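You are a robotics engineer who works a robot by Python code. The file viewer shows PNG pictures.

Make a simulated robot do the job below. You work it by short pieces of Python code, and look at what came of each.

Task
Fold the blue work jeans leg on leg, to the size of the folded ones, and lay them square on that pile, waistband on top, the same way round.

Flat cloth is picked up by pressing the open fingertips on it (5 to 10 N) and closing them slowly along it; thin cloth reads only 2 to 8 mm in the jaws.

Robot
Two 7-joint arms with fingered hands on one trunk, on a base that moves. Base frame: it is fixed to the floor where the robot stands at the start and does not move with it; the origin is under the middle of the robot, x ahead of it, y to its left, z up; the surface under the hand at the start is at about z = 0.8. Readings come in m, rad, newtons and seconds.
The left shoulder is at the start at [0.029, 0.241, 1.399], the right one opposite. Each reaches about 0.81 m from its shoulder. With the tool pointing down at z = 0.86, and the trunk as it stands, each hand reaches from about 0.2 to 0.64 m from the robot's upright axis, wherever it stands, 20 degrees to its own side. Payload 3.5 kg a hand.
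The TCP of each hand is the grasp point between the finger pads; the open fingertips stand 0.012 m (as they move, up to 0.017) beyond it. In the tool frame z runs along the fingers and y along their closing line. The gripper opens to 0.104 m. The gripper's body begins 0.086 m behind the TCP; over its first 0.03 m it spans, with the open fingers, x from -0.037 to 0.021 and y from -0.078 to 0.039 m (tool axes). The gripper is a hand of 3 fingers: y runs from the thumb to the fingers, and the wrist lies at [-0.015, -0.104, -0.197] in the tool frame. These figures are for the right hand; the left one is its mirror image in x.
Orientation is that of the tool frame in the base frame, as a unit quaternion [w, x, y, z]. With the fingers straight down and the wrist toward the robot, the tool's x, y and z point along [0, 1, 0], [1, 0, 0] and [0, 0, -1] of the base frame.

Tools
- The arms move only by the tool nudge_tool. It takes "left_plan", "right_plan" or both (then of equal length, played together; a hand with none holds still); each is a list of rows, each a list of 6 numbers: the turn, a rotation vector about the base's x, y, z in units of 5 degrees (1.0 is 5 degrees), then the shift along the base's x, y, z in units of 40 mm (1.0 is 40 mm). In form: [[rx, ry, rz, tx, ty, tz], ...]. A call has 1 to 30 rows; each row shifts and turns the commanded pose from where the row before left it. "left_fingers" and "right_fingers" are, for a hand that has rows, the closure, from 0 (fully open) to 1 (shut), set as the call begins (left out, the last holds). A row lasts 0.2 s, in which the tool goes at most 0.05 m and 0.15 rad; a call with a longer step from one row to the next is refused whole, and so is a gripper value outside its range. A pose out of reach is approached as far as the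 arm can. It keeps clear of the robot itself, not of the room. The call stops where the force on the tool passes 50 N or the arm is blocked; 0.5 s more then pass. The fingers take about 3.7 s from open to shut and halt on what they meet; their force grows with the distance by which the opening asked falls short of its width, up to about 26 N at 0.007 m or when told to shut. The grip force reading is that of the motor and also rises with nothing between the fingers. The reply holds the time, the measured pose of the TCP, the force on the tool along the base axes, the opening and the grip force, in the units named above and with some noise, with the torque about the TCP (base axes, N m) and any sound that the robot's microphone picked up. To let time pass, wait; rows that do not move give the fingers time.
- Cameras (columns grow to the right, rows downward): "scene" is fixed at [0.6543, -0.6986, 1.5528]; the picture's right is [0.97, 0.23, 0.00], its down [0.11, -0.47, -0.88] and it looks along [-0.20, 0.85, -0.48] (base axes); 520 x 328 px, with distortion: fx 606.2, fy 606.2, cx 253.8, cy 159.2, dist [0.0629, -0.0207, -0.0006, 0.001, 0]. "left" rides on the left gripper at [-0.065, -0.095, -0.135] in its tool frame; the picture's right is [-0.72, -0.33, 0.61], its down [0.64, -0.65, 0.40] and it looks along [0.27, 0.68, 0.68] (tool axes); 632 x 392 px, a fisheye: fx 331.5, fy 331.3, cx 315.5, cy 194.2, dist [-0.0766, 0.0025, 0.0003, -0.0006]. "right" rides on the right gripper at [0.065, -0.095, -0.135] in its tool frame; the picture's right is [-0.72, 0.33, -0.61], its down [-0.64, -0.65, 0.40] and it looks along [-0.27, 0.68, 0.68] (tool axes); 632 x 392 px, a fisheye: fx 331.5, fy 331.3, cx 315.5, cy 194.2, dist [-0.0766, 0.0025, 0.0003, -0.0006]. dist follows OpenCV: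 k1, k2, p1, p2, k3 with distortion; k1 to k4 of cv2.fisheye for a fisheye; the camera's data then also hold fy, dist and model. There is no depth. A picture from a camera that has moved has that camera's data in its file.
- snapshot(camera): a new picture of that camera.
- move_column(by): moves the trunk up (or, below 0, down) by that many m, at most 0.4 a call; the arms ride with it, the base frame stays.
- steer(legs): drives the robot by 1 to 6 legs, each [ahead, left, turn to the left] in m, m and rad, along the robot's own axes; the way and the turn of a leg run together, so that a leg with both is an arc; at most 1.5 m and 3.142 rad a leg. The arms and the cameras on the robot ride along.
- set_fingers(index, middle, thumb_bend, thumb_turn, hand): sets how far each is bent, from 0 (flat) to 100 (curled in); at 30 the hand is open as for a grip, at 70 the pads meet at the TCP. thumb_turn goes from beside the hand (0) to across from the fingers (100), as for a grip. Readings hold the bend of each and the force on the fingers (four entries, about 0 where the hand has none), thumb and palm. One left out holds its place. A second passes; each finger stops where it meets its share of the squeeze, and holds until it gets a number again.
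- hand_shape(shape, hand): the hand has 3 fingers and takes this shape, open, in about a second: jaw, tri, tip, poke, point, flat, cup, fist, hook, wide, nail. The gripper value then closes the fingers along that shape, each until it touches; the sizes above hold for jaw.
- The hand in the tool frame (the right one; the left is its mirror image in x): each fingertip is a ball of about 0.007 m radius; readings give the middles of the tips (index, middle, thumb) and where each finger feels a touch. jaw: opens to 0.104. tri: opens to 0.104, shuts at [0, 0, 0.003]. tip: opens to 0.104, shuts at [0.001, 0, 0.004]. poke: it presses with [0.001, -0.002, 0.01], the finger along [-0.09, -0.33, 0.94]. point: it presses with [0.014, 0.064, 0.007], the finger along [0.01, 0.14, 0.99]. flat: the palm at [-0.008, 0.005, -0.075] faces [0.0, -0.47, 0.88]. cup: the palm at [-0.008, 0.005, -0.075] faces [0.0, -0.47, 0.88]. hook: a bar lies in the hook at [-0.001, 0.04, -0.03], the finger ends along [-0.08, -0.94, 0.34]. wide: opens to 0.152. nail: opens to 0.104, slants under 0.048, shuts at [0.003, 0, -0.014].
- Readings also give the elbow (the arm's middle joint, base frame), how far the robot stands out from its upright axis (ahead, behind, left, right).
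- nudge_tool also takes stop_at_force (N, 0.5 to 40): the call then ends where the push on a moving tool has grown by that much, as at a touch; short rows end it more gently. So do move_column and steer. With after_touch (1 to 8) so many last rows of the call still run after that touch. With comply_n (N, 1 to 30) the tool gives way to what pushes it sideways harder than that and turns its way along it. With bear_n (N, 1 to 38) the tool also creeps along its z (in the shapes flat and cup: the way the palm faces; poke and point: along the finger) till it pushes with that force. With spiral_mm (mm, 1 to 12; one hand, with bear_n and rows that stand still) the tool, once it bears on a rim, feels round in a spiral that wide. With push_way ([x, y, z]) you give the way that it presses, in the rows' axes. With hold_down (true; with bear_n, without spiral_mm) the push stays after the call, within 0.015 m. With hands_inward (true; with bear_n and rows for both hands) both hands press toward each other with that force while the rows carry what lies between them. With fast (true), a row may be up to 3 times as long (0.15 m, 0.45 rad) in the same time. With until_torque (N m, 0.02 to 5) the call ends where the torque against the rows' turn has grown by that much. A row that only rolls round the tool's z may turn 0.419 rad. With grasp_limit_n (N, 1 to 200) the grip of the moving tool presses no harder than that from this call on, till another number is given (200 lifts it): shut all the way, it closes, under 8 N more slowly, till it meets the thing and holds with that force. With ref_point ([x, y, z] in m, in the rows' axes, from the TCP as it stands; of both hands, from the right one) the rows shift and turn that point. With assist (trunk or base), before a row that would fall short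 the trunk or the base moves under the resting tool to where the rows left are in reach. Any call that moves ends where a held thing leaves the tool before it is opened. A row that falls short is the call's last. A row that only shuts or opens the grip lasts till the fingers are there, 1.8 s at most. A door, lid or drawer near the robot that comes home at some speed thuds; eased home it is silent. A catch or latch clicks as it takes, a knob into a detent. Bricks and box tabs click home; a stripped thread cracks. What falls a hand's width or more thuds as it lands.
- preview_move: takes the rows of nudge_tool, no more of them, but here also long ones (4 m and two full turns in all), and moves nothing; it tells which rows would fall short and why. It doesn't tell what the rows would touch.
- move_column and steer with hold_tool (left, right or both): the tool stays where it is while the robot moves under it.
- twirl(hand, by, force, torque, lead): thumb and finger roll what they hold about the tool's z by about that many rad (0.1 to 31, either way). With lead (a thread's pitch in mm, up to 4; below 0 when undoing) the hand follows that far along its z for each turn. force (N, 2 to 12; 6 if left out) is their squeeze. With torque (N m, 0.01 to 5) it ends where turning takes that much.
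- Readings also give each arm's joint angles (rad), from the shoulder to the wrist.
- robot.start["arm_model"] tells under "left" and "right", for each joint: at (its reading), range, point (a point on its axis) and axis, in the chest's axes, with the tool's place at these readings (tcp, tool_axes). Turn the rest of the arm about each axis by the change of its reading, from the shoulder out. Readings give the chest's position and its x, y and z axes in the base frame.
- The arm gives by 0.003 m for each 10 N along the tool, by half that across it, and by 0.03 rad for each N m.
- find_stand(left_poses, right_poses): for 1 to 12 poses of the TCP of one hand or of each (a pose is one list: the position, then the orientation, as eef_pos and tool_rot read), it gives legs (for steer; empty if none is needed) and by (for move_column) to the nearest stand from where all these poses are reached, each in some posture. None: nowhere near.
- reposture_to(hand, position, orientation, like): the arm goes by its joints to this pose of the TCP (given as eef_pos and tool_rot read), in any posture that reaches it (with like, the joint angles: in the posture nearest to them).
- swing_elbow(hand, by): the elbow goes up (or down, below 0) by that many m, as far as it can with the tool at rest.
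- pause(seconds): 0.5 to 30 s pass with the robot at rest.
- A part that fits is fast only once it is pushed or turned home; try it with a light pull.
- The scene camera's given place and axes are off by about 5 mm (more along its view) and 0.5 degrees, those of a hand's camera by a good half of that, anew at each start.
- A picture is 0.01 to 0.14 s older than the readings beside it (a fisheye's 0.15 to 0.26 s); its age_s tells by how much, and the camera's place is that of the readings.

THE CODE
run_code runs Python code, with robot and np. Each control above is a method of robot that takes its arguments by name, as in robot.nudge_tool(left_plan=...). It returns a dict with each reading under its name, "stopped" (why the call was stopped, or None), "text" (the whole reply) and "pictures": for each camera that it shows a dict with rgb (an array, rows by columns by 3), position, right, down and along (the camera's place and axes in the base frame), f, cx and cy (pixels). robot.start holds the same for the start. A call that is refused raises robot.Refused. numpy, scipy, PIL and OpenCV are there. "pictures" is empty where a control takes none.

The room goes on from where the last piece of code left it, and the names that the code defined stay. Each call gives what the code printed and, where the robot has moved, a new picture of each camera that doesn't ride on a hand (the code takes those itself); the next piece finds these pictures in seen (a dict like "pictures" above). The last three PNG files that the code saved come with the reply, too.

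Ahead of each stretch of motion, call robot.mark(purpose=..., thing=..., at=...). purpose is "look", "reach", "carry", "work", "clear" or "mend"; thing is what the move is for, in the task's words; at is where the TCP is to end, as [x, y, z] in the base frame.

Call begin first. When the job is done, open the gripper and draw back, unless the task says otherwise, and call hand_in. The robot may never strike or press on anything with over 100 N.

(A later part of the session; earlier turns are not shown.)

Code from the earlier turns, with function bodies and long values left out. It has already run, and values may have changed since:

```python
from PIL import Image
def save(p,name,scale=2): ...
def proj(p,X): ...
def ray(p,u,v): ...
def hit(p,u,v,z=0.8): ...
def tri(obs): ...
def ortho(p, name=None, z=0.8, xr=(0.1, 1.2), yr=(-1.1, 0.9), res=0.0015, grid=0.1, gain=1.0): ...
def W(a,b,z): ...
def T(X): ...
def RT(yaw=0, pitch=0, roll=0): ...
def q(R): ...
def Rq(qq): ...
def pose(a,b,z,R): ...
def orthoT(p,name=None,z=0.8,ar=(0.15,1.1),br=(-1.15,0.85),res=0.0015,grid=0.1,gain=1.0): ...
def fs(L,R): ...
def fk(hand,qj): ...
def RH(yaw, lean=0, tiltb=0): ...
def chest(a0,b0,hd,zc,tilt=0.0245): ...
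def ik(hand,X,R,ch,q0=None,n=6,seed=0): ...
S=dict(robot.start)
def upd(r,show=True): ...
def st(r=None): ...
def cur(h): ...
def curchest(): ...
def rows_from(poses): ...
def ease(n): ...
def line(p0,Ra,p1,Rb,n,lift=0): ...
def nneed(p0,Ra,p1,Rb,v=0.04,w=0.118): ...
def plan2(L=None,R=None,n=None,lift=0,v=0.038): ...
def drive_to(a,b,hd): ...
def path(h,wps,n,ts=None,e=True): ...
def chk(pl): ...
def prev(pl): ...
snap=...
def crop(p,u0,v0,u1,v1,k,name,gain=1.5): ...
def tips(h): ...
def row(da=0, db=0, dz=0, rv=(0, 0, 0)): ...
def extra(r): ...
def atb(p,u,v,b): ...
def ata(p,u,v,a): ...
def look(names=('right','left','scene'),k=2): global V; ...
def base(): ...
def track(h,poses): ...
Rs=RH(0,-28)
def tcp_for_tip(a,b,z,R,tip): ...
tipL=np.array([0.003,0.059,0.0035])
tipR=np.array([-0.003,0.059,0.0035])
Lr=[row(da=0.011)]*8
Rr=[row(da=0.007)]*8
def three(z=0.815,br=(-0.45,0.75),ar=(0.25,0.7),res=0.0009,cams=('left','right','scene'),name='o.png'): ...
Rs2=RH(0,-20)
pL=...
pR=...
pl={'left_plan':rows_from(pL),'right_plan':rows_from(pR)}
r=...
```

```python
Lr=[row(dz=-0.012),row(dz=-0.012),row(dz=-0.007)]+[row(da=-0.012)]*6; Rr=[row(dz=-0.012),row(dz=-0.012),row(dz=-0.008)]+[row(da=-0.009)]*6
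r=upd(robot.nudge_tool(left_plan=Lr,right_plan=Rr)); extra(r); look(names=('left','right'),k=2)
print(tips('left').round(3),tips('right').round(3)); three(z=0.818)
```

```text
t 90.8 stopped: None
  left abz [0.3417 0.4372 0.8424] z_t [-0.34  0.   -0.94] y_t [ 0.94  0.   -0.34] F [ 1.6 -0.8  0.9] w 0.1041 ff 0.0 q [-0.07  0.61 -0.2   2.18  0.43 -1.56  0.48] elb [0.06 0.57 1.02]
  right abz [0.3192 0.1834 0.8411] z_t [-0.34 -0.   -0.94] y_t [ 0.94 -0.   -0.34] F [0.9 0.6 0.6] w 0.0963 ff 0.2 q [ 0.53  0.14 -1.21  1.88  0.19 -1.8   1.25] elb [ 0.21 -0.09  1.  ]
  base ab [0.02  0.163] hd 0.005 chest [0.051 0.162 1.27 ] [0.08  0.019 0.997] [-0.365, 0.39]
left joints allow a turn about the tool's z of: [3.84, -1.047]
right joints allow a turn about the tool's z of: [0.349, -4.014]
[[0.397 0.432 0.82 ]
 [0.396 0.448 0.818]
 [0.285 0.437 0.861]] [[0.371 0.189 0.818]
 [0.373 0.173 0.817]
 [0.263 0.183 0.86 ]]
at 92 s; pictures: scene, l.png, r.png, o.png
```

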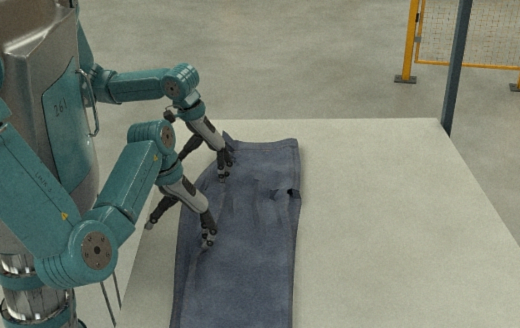

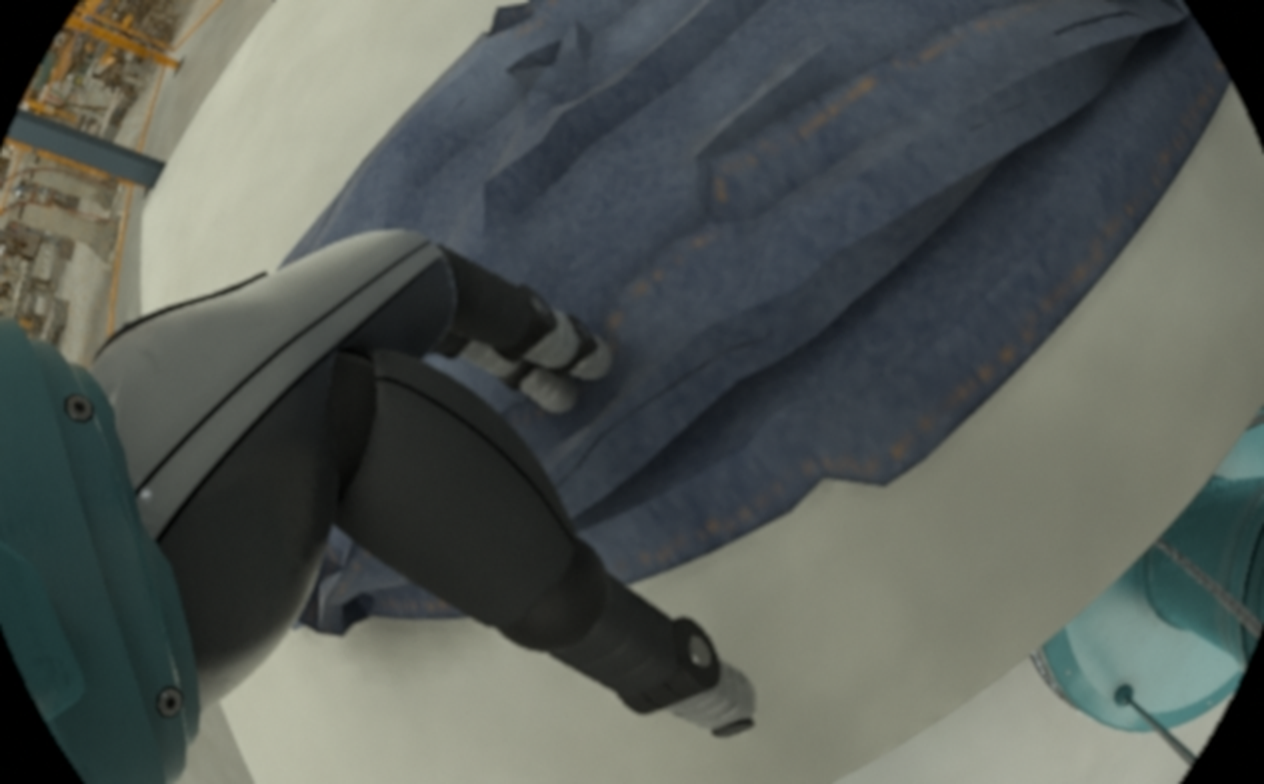

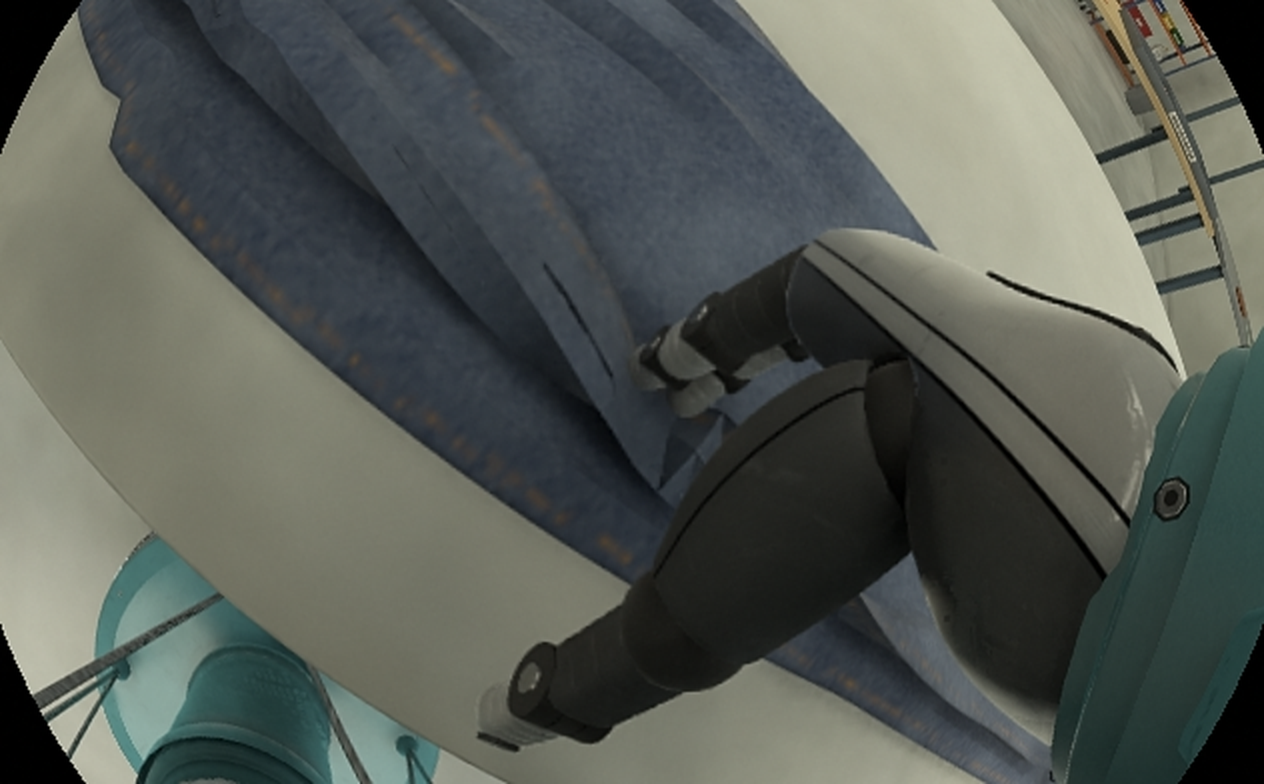

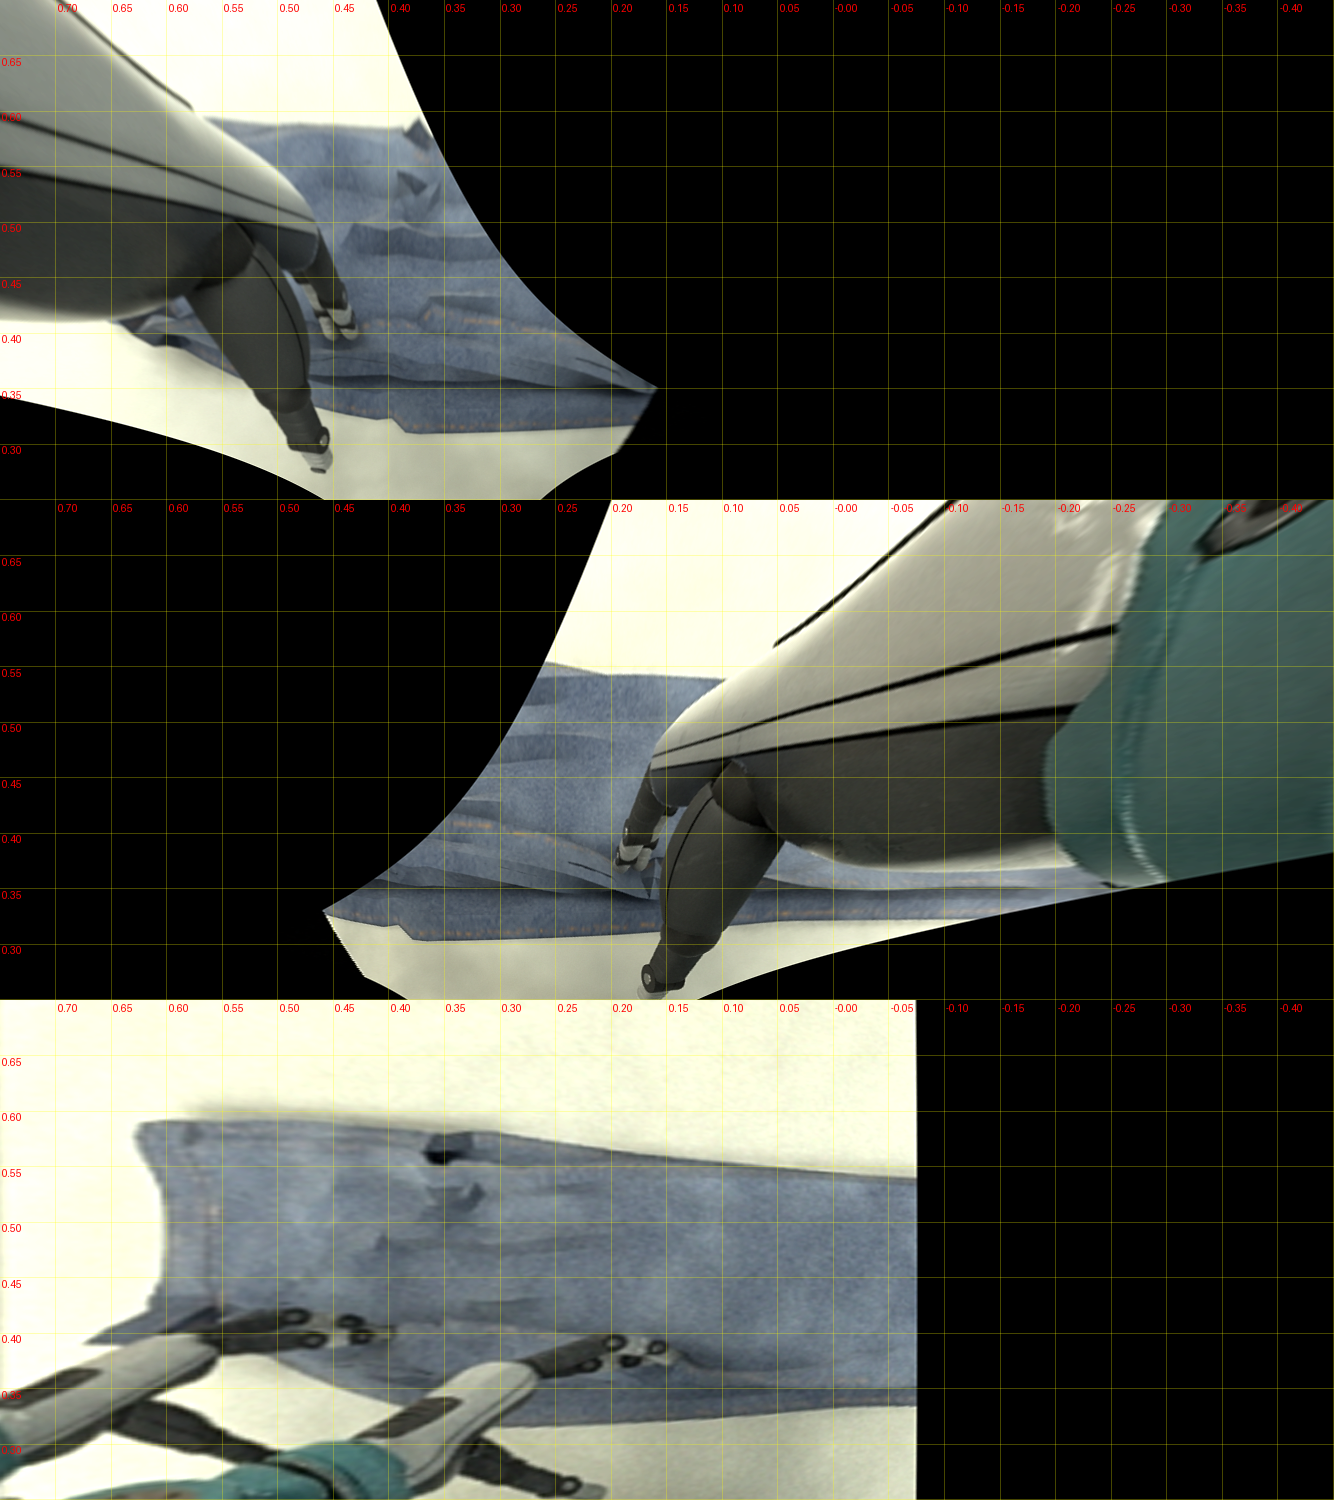

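```python
Lr=[row(da=-0.0115,dz=-0.0002)]*7+[row(da=-0.002,dz=0.008),row(dz=0.015),row(da=0.005,dz=0.02)]; Rr=[row(da=-0.009,dz=-0.0001,rv=(0,-1,0))]*7+[row(da=-0.002,dz=0.008),row(dz=0.015),row(da=0.005,dz=0.02)]
Rr=[row(da=-0.009,dz=-0.0001)]*7+Rr[7:]
pl={'left_plan':Lr,'right_plan':Rr}
if prev(pl):
    r=upd(robot.nudge_tool(**pl)); extra(r); look(names=('left','right'),k=3)
    print(tips('left').round(3),tips('right').round(3)); three(z=0.812)
```

```text
left_plan 10 max step 0.021 m 0.000 rad
right_plan 10 max step 0.021 m 0.000 rad
right hand would fall short: row 7, 8, 9, 10 (row 7: the arm would meet the robot's body; short by 0.006 m and 0.0 rad; the last pose is in reach with the trunk moved by 0.05 m; with assist the robot looks for a place from which the rows are in reach)
at 94 s; pictures: scene
```

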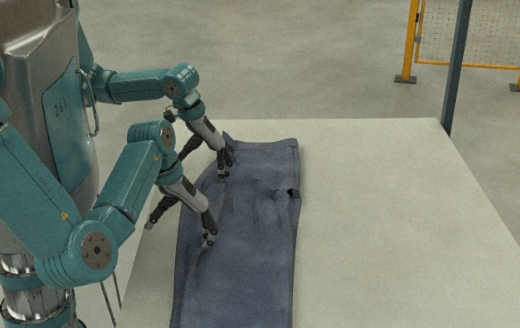

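```python
Rs3=RH(0,-30)
pL=path('left',[(tcp_for_tip(0.316,0.44,0.8175,Rs2,tipL),Rs2)],7,e=False); pR=path('right',[(tcp_for_tip(0.309,0.18,0.817,Rs3,tipR),Rs3)],7,e=False)
up=[row(da=-0.001,dz=0.008),row(da=0.003,dz=0.015),row(da=0.012,dz=0.02)]
pl={'left_plan':rows_from(pL)+up,'right_plan':rows_from(pR)+up}
if prev(pl):
    r=upd(robot.nudge_tool(**pl)); extra(r); look(names=('left','right'),k=3)
    print(tips('left').round(3),tips('right').round(3)); three(z=0.812)
```

```text
left_plan 10 max step 0.023 m 0.000 rad
right_plan 10 max step 0.023 m 0.025 rad
every row is in reach
t 98.1 stopped: None
  left abz [0.2749 0.4374 0.8843] z_t [-0.34  0.   -0.94] y_t [ 0.94  0.   -0.34] F [ 0.6 -0.8  0.2] w 0.1037 ff 0.1 q [-0.29  0.69 -0.08  2.48  0.46 -1.64  0.57] elb [0.01 0.59 1.04]
  right abz [0.2729 0.1829 0.8927] z_t [-0.5   0.   -0.87] y_t [ 0.87  0.   -0.5 ] F [ 0.1 -0.  -0.1] w 0.0948 ff 0.0 q [ 0.72  0.16 -1.3   2.02  0.58 -1.95  1.5 ] elb [ 0.26 -0.1   1.03]
  base ab [0.02  0.163] hd 0.005 chest [0.05  0.162 1.27 ] [0.079 0.019 0.997] [-0.365, 0.39]
left joints allow a turn about the tool's z of: [4.189, -0.524]
right joints allow a turn about the tool's z of: [1.571, -4.189]
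[[0.33  0.432 0.861]
 [0.329 0.448 0.86 ]
 [0.218 0.437 0.903]] [[0.322 0.189 0.861]
 [0.322 0.173 0.86 ]
 [0.221 0.182 0.921]]
at 99 s; pictures: scene, l.png, r.png, o.png
```

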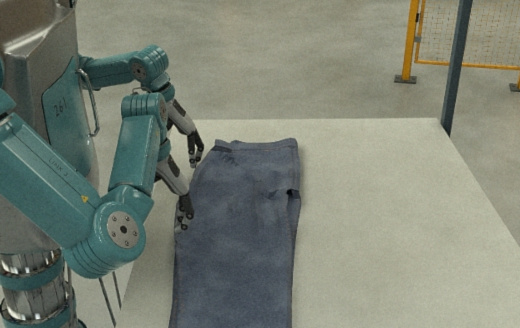

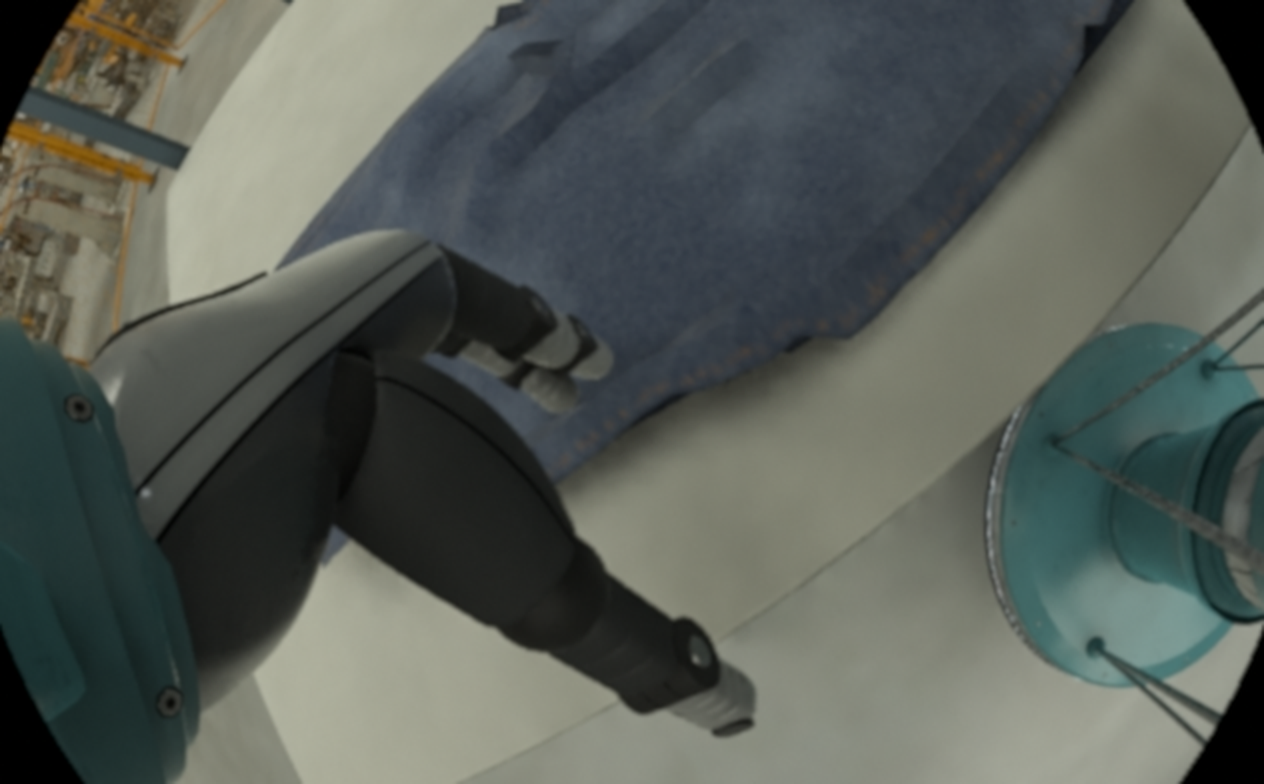

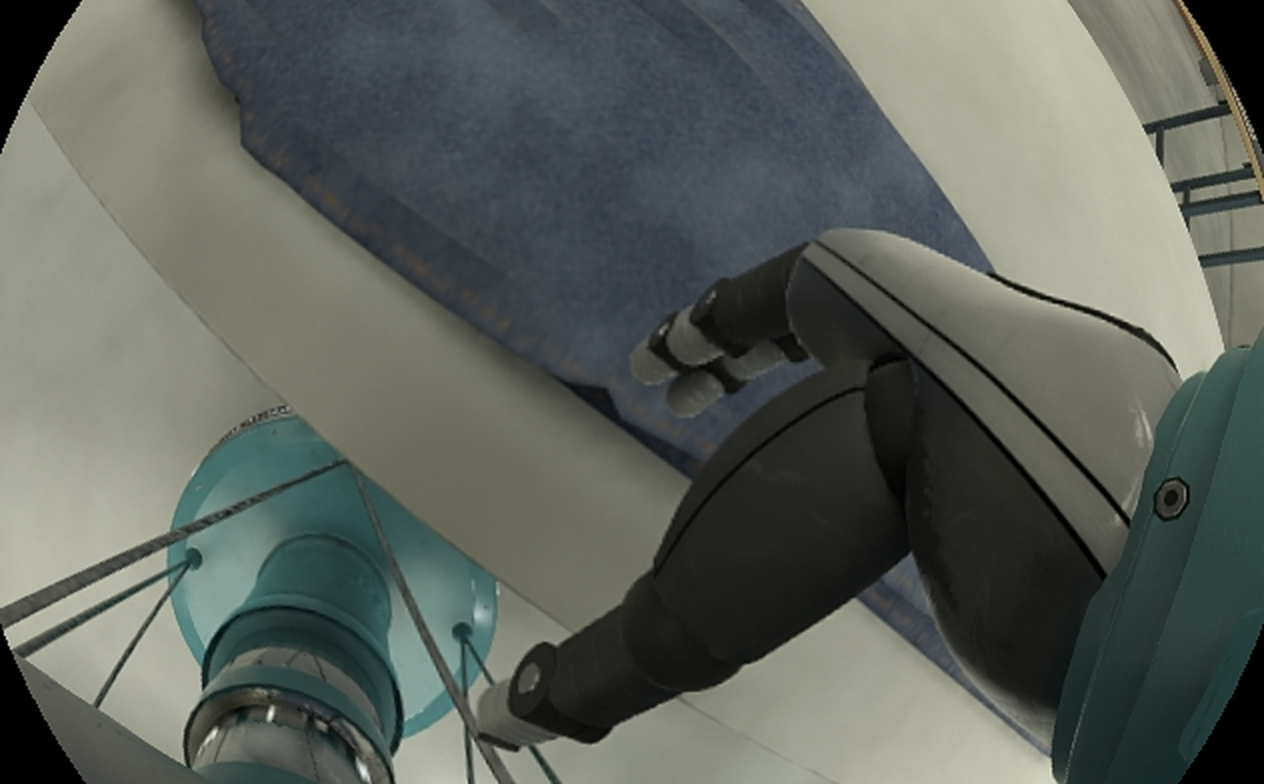

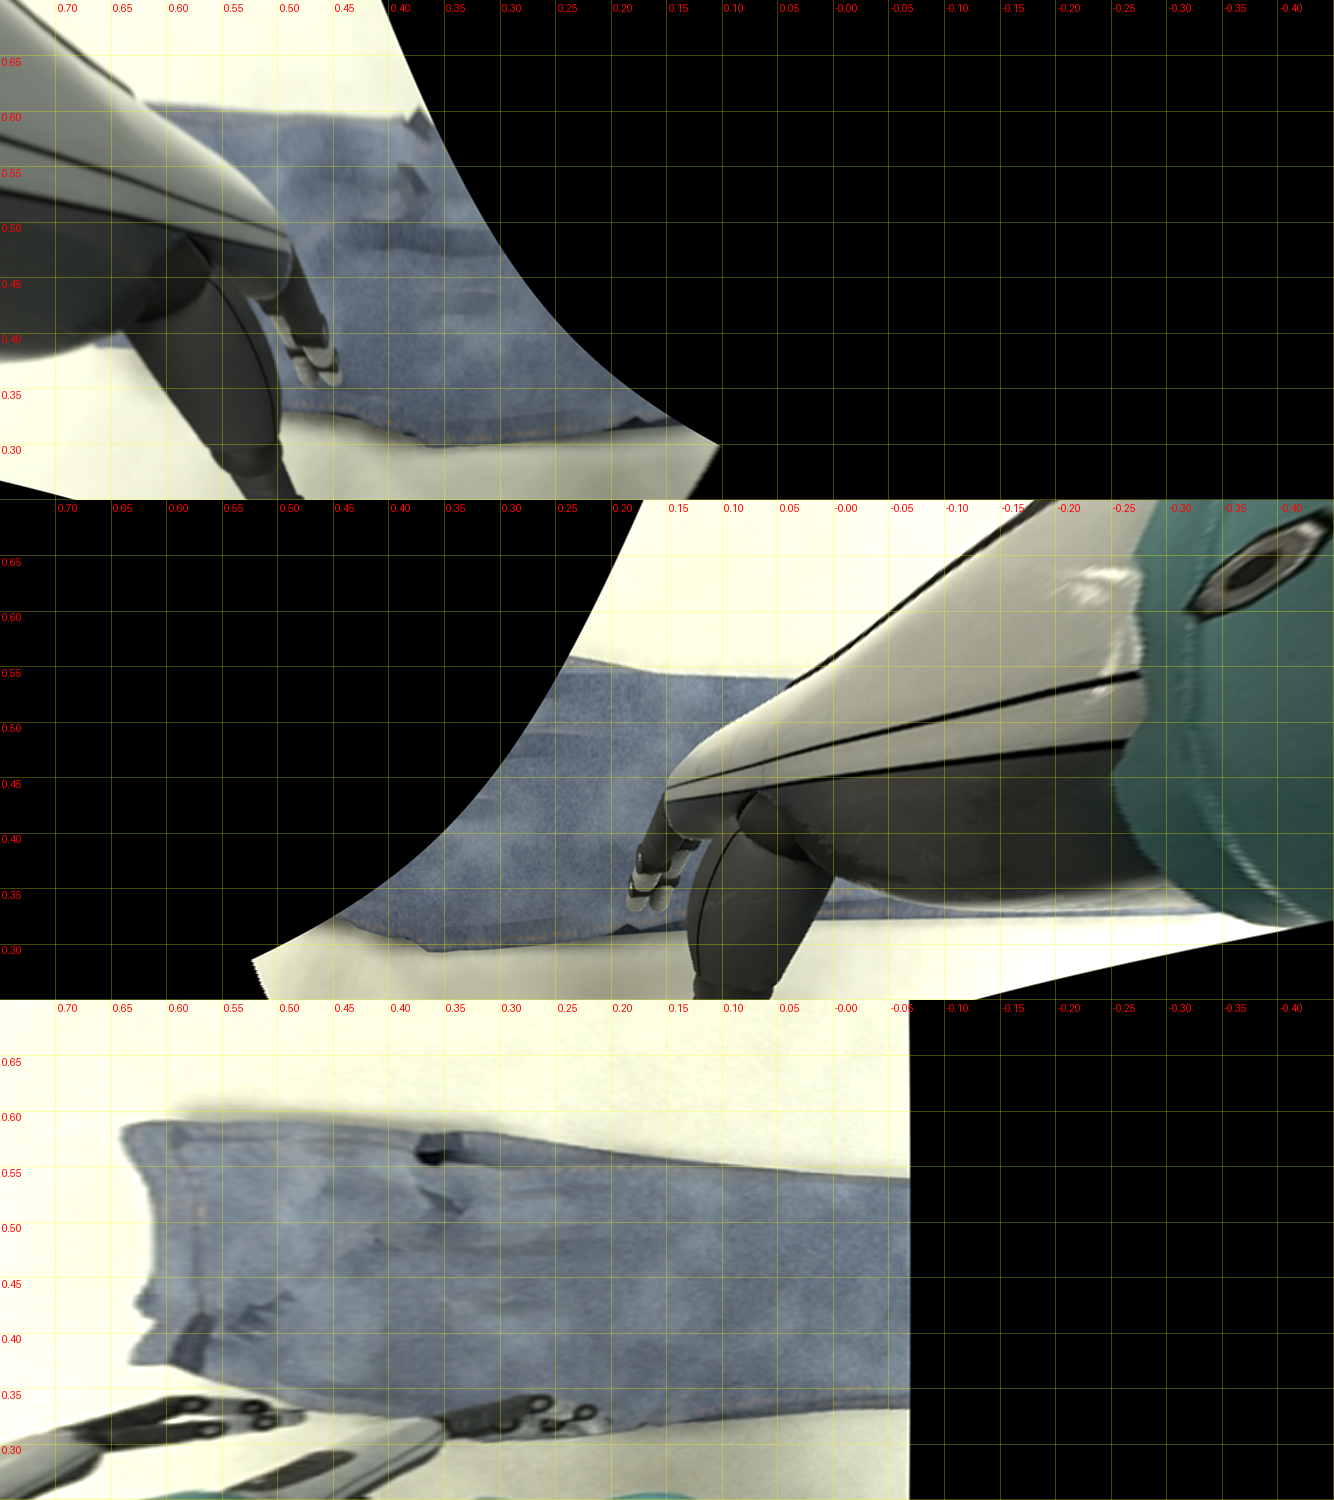

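```python
robot.mark(purpose='reach',thing='both hems of the blue work jeans',at=[float(v) for v in W(0.43,-0.355,0.815)])
r=upd(robot.steer(legs=[drive_to(0.015,-0.04,0.0)]),False)
n=16
pL=path('left',[(W(0.40,0.25,0.97),RH(-30,-8)),(W(0.45,0.24,1.02),RH(-70,10))],n)
pR=path('right',[(W(0.35,-0.12,0.93),RH(25,-12)),(W(0.43,-0.355,0.90),RH(90,10,8))],n)
pl={'left_plan':rows_from(pL),'right_plan':rows_from(pR)}
if prev(pl):
    r=upd(robot.nudge_tool(**pl,left_fingers=0.3,right_fingers=0.3)); extra(r); look(names=('left','right'),k=3)
    print(tips('right').round(3)); three(z=0.812)
```

```text
left_plan 16 max step 0.026 m 0.103 rad
right_plan 16 max step 0.029 m 0.135 rad
every row is in reach
t 104.9 stopped: None
  left abz [0.4503 0.2395 1.0195] z_t [ 0.17 -0.   -0.98] y_t [ 0.34 -0.94  0.06] F [-0.9  0.7 -0.3] w 0.0714 ff 0.1 q [ 0.4   0.84 -0.07  2.    1.39 -1.47 -0.77] elb [0.16 0.42 1.08]
  right abz [ 0.4302 -0.3549  0.8996] z_t [ 0.17  0.14 -0.98] y_t [0.   0.99 0.14] F [-0.3 -0.   0.6] w 0.0753 ff 0.0 q [ 0.83  1.22 -1.15  1.61  2.14 -0.93 -1.67] elb [ 0.16 -0.56  1.18]
  base ab [ 0.016 -0.042] hd -0.003 chest [ 0.044 -0.041  1.27 ] [0.08  0.018 0.997] [-0.364, 0.39]
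left joints allow a turn about the tool's z of: [2.967, -2.443]
right joints allow a turn about the tool's z of: [0.698, -2.269]
[[ 0.425 -0.31   0.901]
 [ 0.441 -0.311  0.904]
 [ 0.431 -0.399  0.89 ]]
at 105 s; pictures: scene, l.png, r.png, o.png
```

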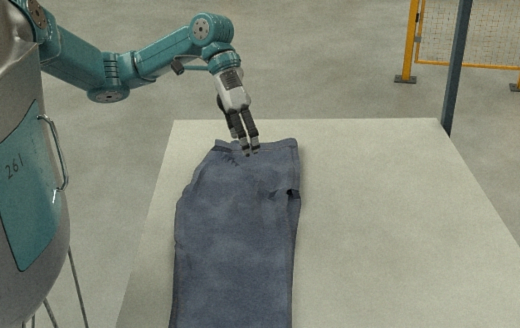

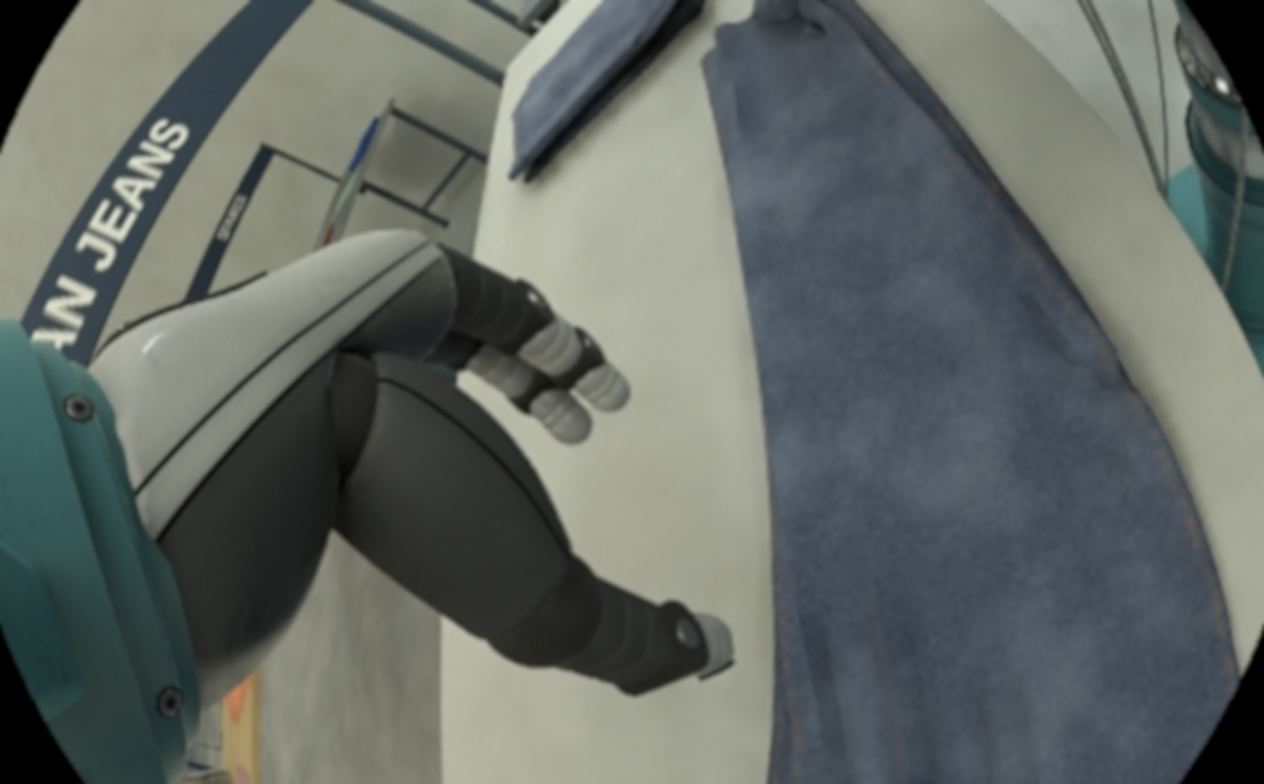

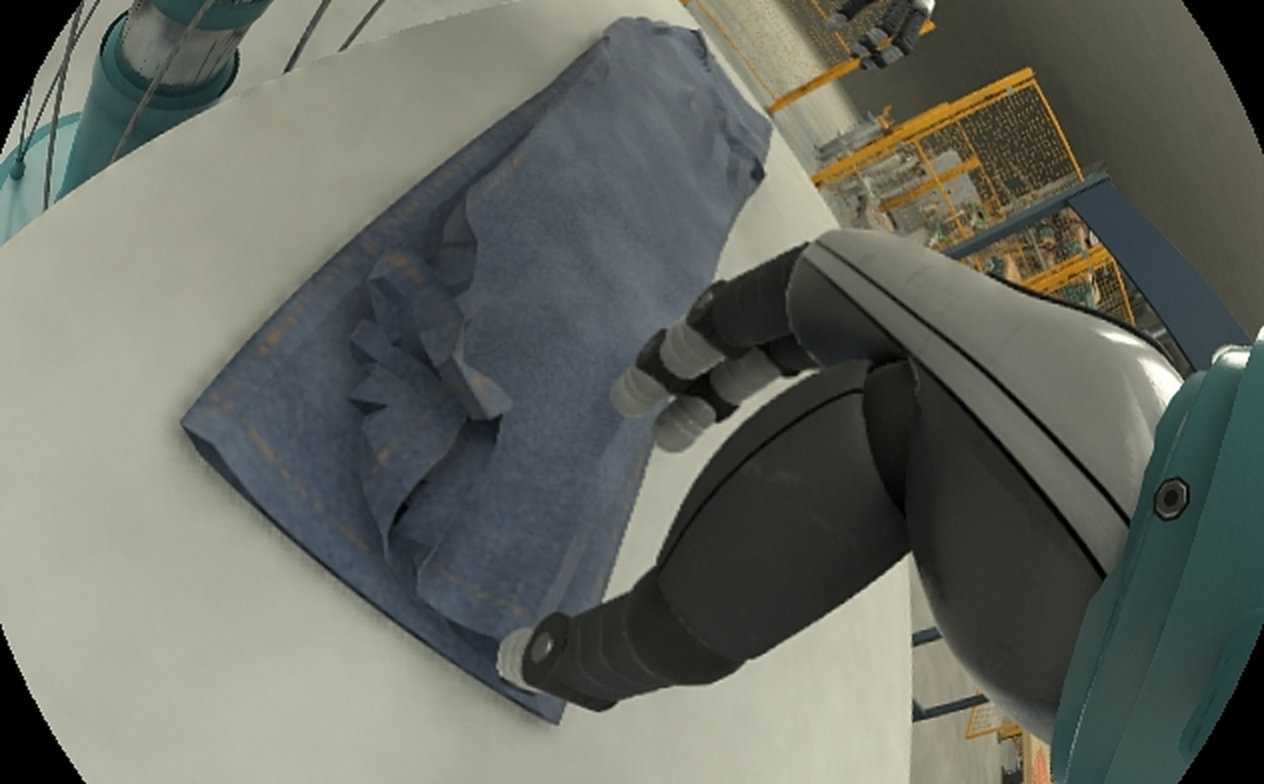

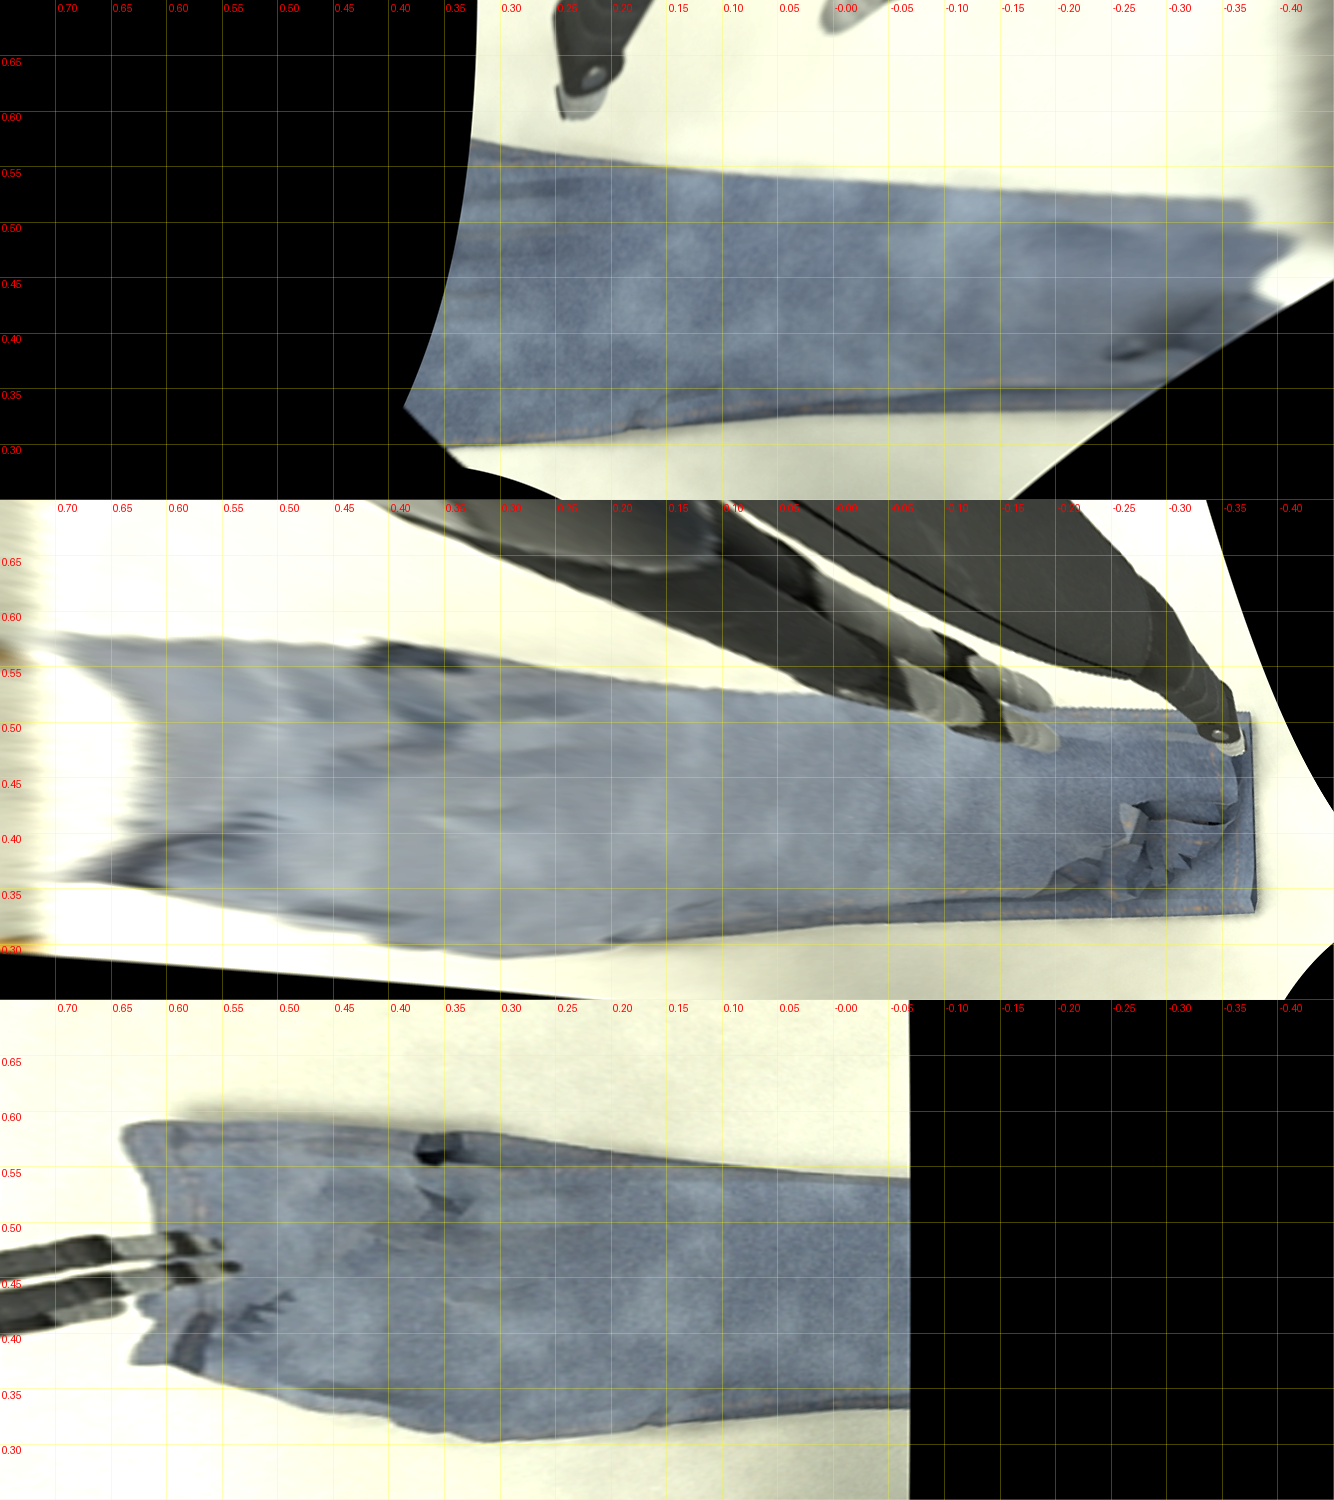

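```python
V['right']=snap('right',8)
crop(V['right'],140,80,320,340,6,'z.png',2.0)
orthoT(V['right'],'o.png',z=0.815,br=(-0.42,-0.12),ar=(0.3,0.55),res=0.0003,grid=0.02,gain=2.0)
```

```text
at 105 s; pictures: z.png, o.png
```

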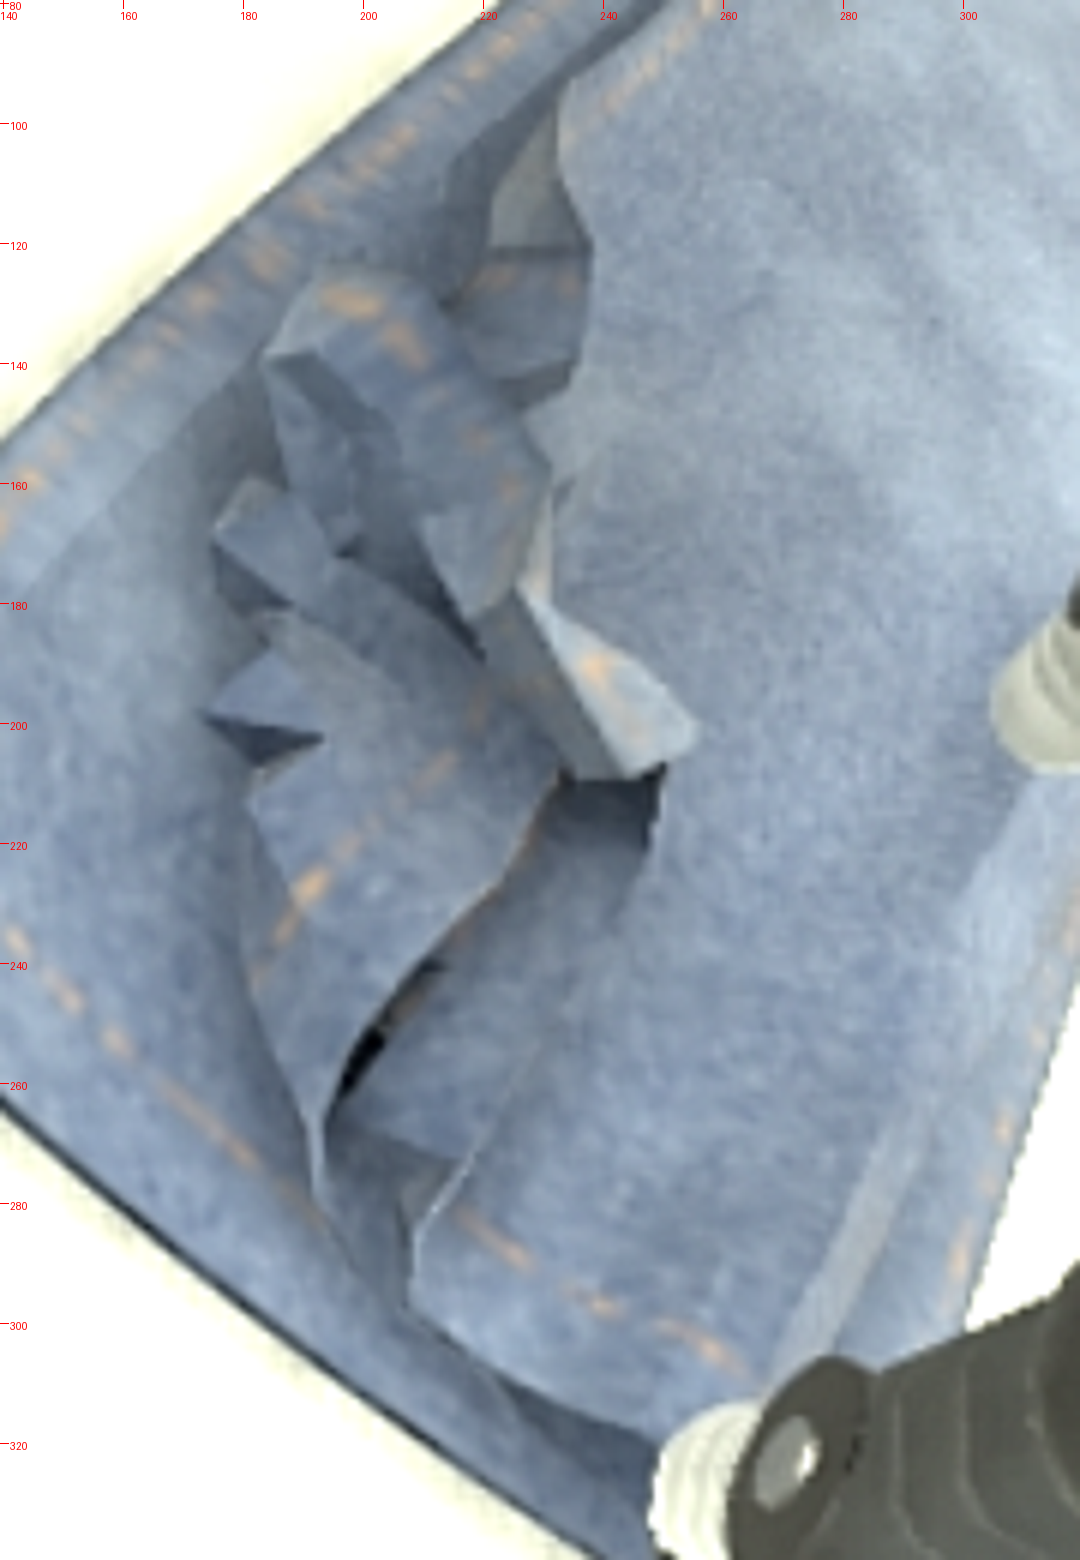

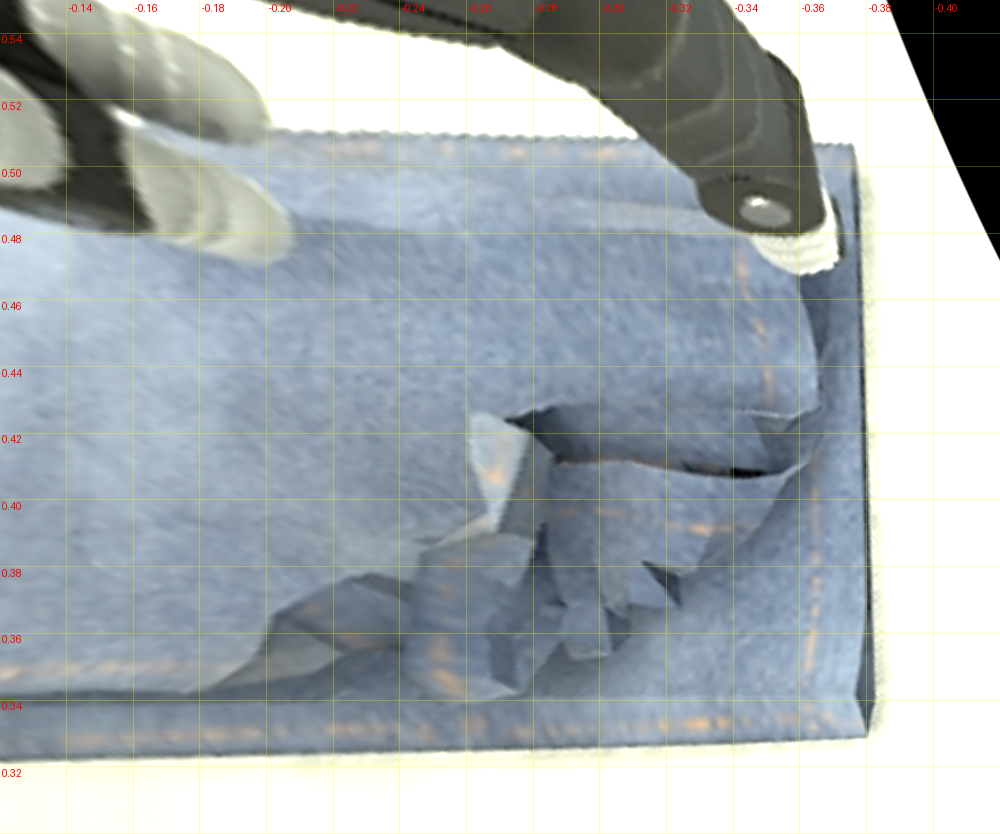

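```python
robot.mark(purpose='mend',thing='dog-eared hem corner of the top leg',at=[float(v) for v in W(0.335,-0.40,0.83)])
tp=np.mean(np.array(S['right_fingertips'])[:2],0); print(tp)
Rd=RH(90,2,-10)
p1=path('right',[(tcp_for_tip(0.404,-0.276,0.85,Rd,tp),Rd),(tcp_for_tip(0.404,-0.276,0.8195,Rd,tp),Rd)],7,ts=[0,0.6,1])
p2=line(p1[-1][0],Rd,tcp_for_tip(0.333,-0.358,0.8165,Rd,tp),Rd,10)
Rg=RH(90,8,8)
p3=[p2[-1],(p2[-1][0]+W(-0.001,-0.001,0.012),Rd)]
p4=line(p3[-1][0],Rd,W(0.43,-0.36,0.885),Rg,7,lift=0.015)
pl={'right_plan':rows_from(p1)+rows_from(p2)+rows_from(p3)+rows_from(p4)}
if prev(pl):
    r=upd(robot.nudge_tool(**pl)); extra(r); look(names=('right',),k=4)
    print(tips('right').round(4))
    orthoT(V['right'],'o.png',z=0.81,br=(-0.42,-0.12),ar=(0.28,0.55),res=0.0003,grid=0.02,gain=2.0)
```

```text
[-0.00225  0.0444   0.0039 ]
right_plan 25 max step 0.022 m 0.101 rad
every row is in reach
t 110.2 stopped: None
  left abz [0.4504 0.2394 1.0195] z_t [ 0.17 -0.   -0.98] y_t [ 0.34 -0.94  0.06] F [-0.6  0.8  0.1] w 0.0714 ff 0.0 q [ 0.4   0.84 -0.07  2.    1.39 -1.47 -0.77] elb [0.16 0.42 1.08]
  right abz [ 0.4306 -0.36    0.8851] z_t [ 0.14  0.14 -0.98] y_t [-0.    0.99  0.14] F [-0.6 -0.4  0.1] w 0.0753 ff 0.1 q [ 0.89  1.18 -1.24  1.52  2.18 -0.95 -1.72] elb [ 0.17 -0.55  1.18]
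  base ab [ 0.016 -0.042] hd -0.003 chest [ 0.044 -0.041  1.27 ] [0.08  0.018 0.997] [-0.364, 0.39]
right joints allow a turn about the tool's z of: [0.698, -2.269]
[[ 0.4246 -0.3173  0.8865]
 [ 0.4417 -0.3158  0.8891]
 [ 0.4313 -0.4038  0.8758]]
at 110 s; pictures: scene, r.png, o.png
```

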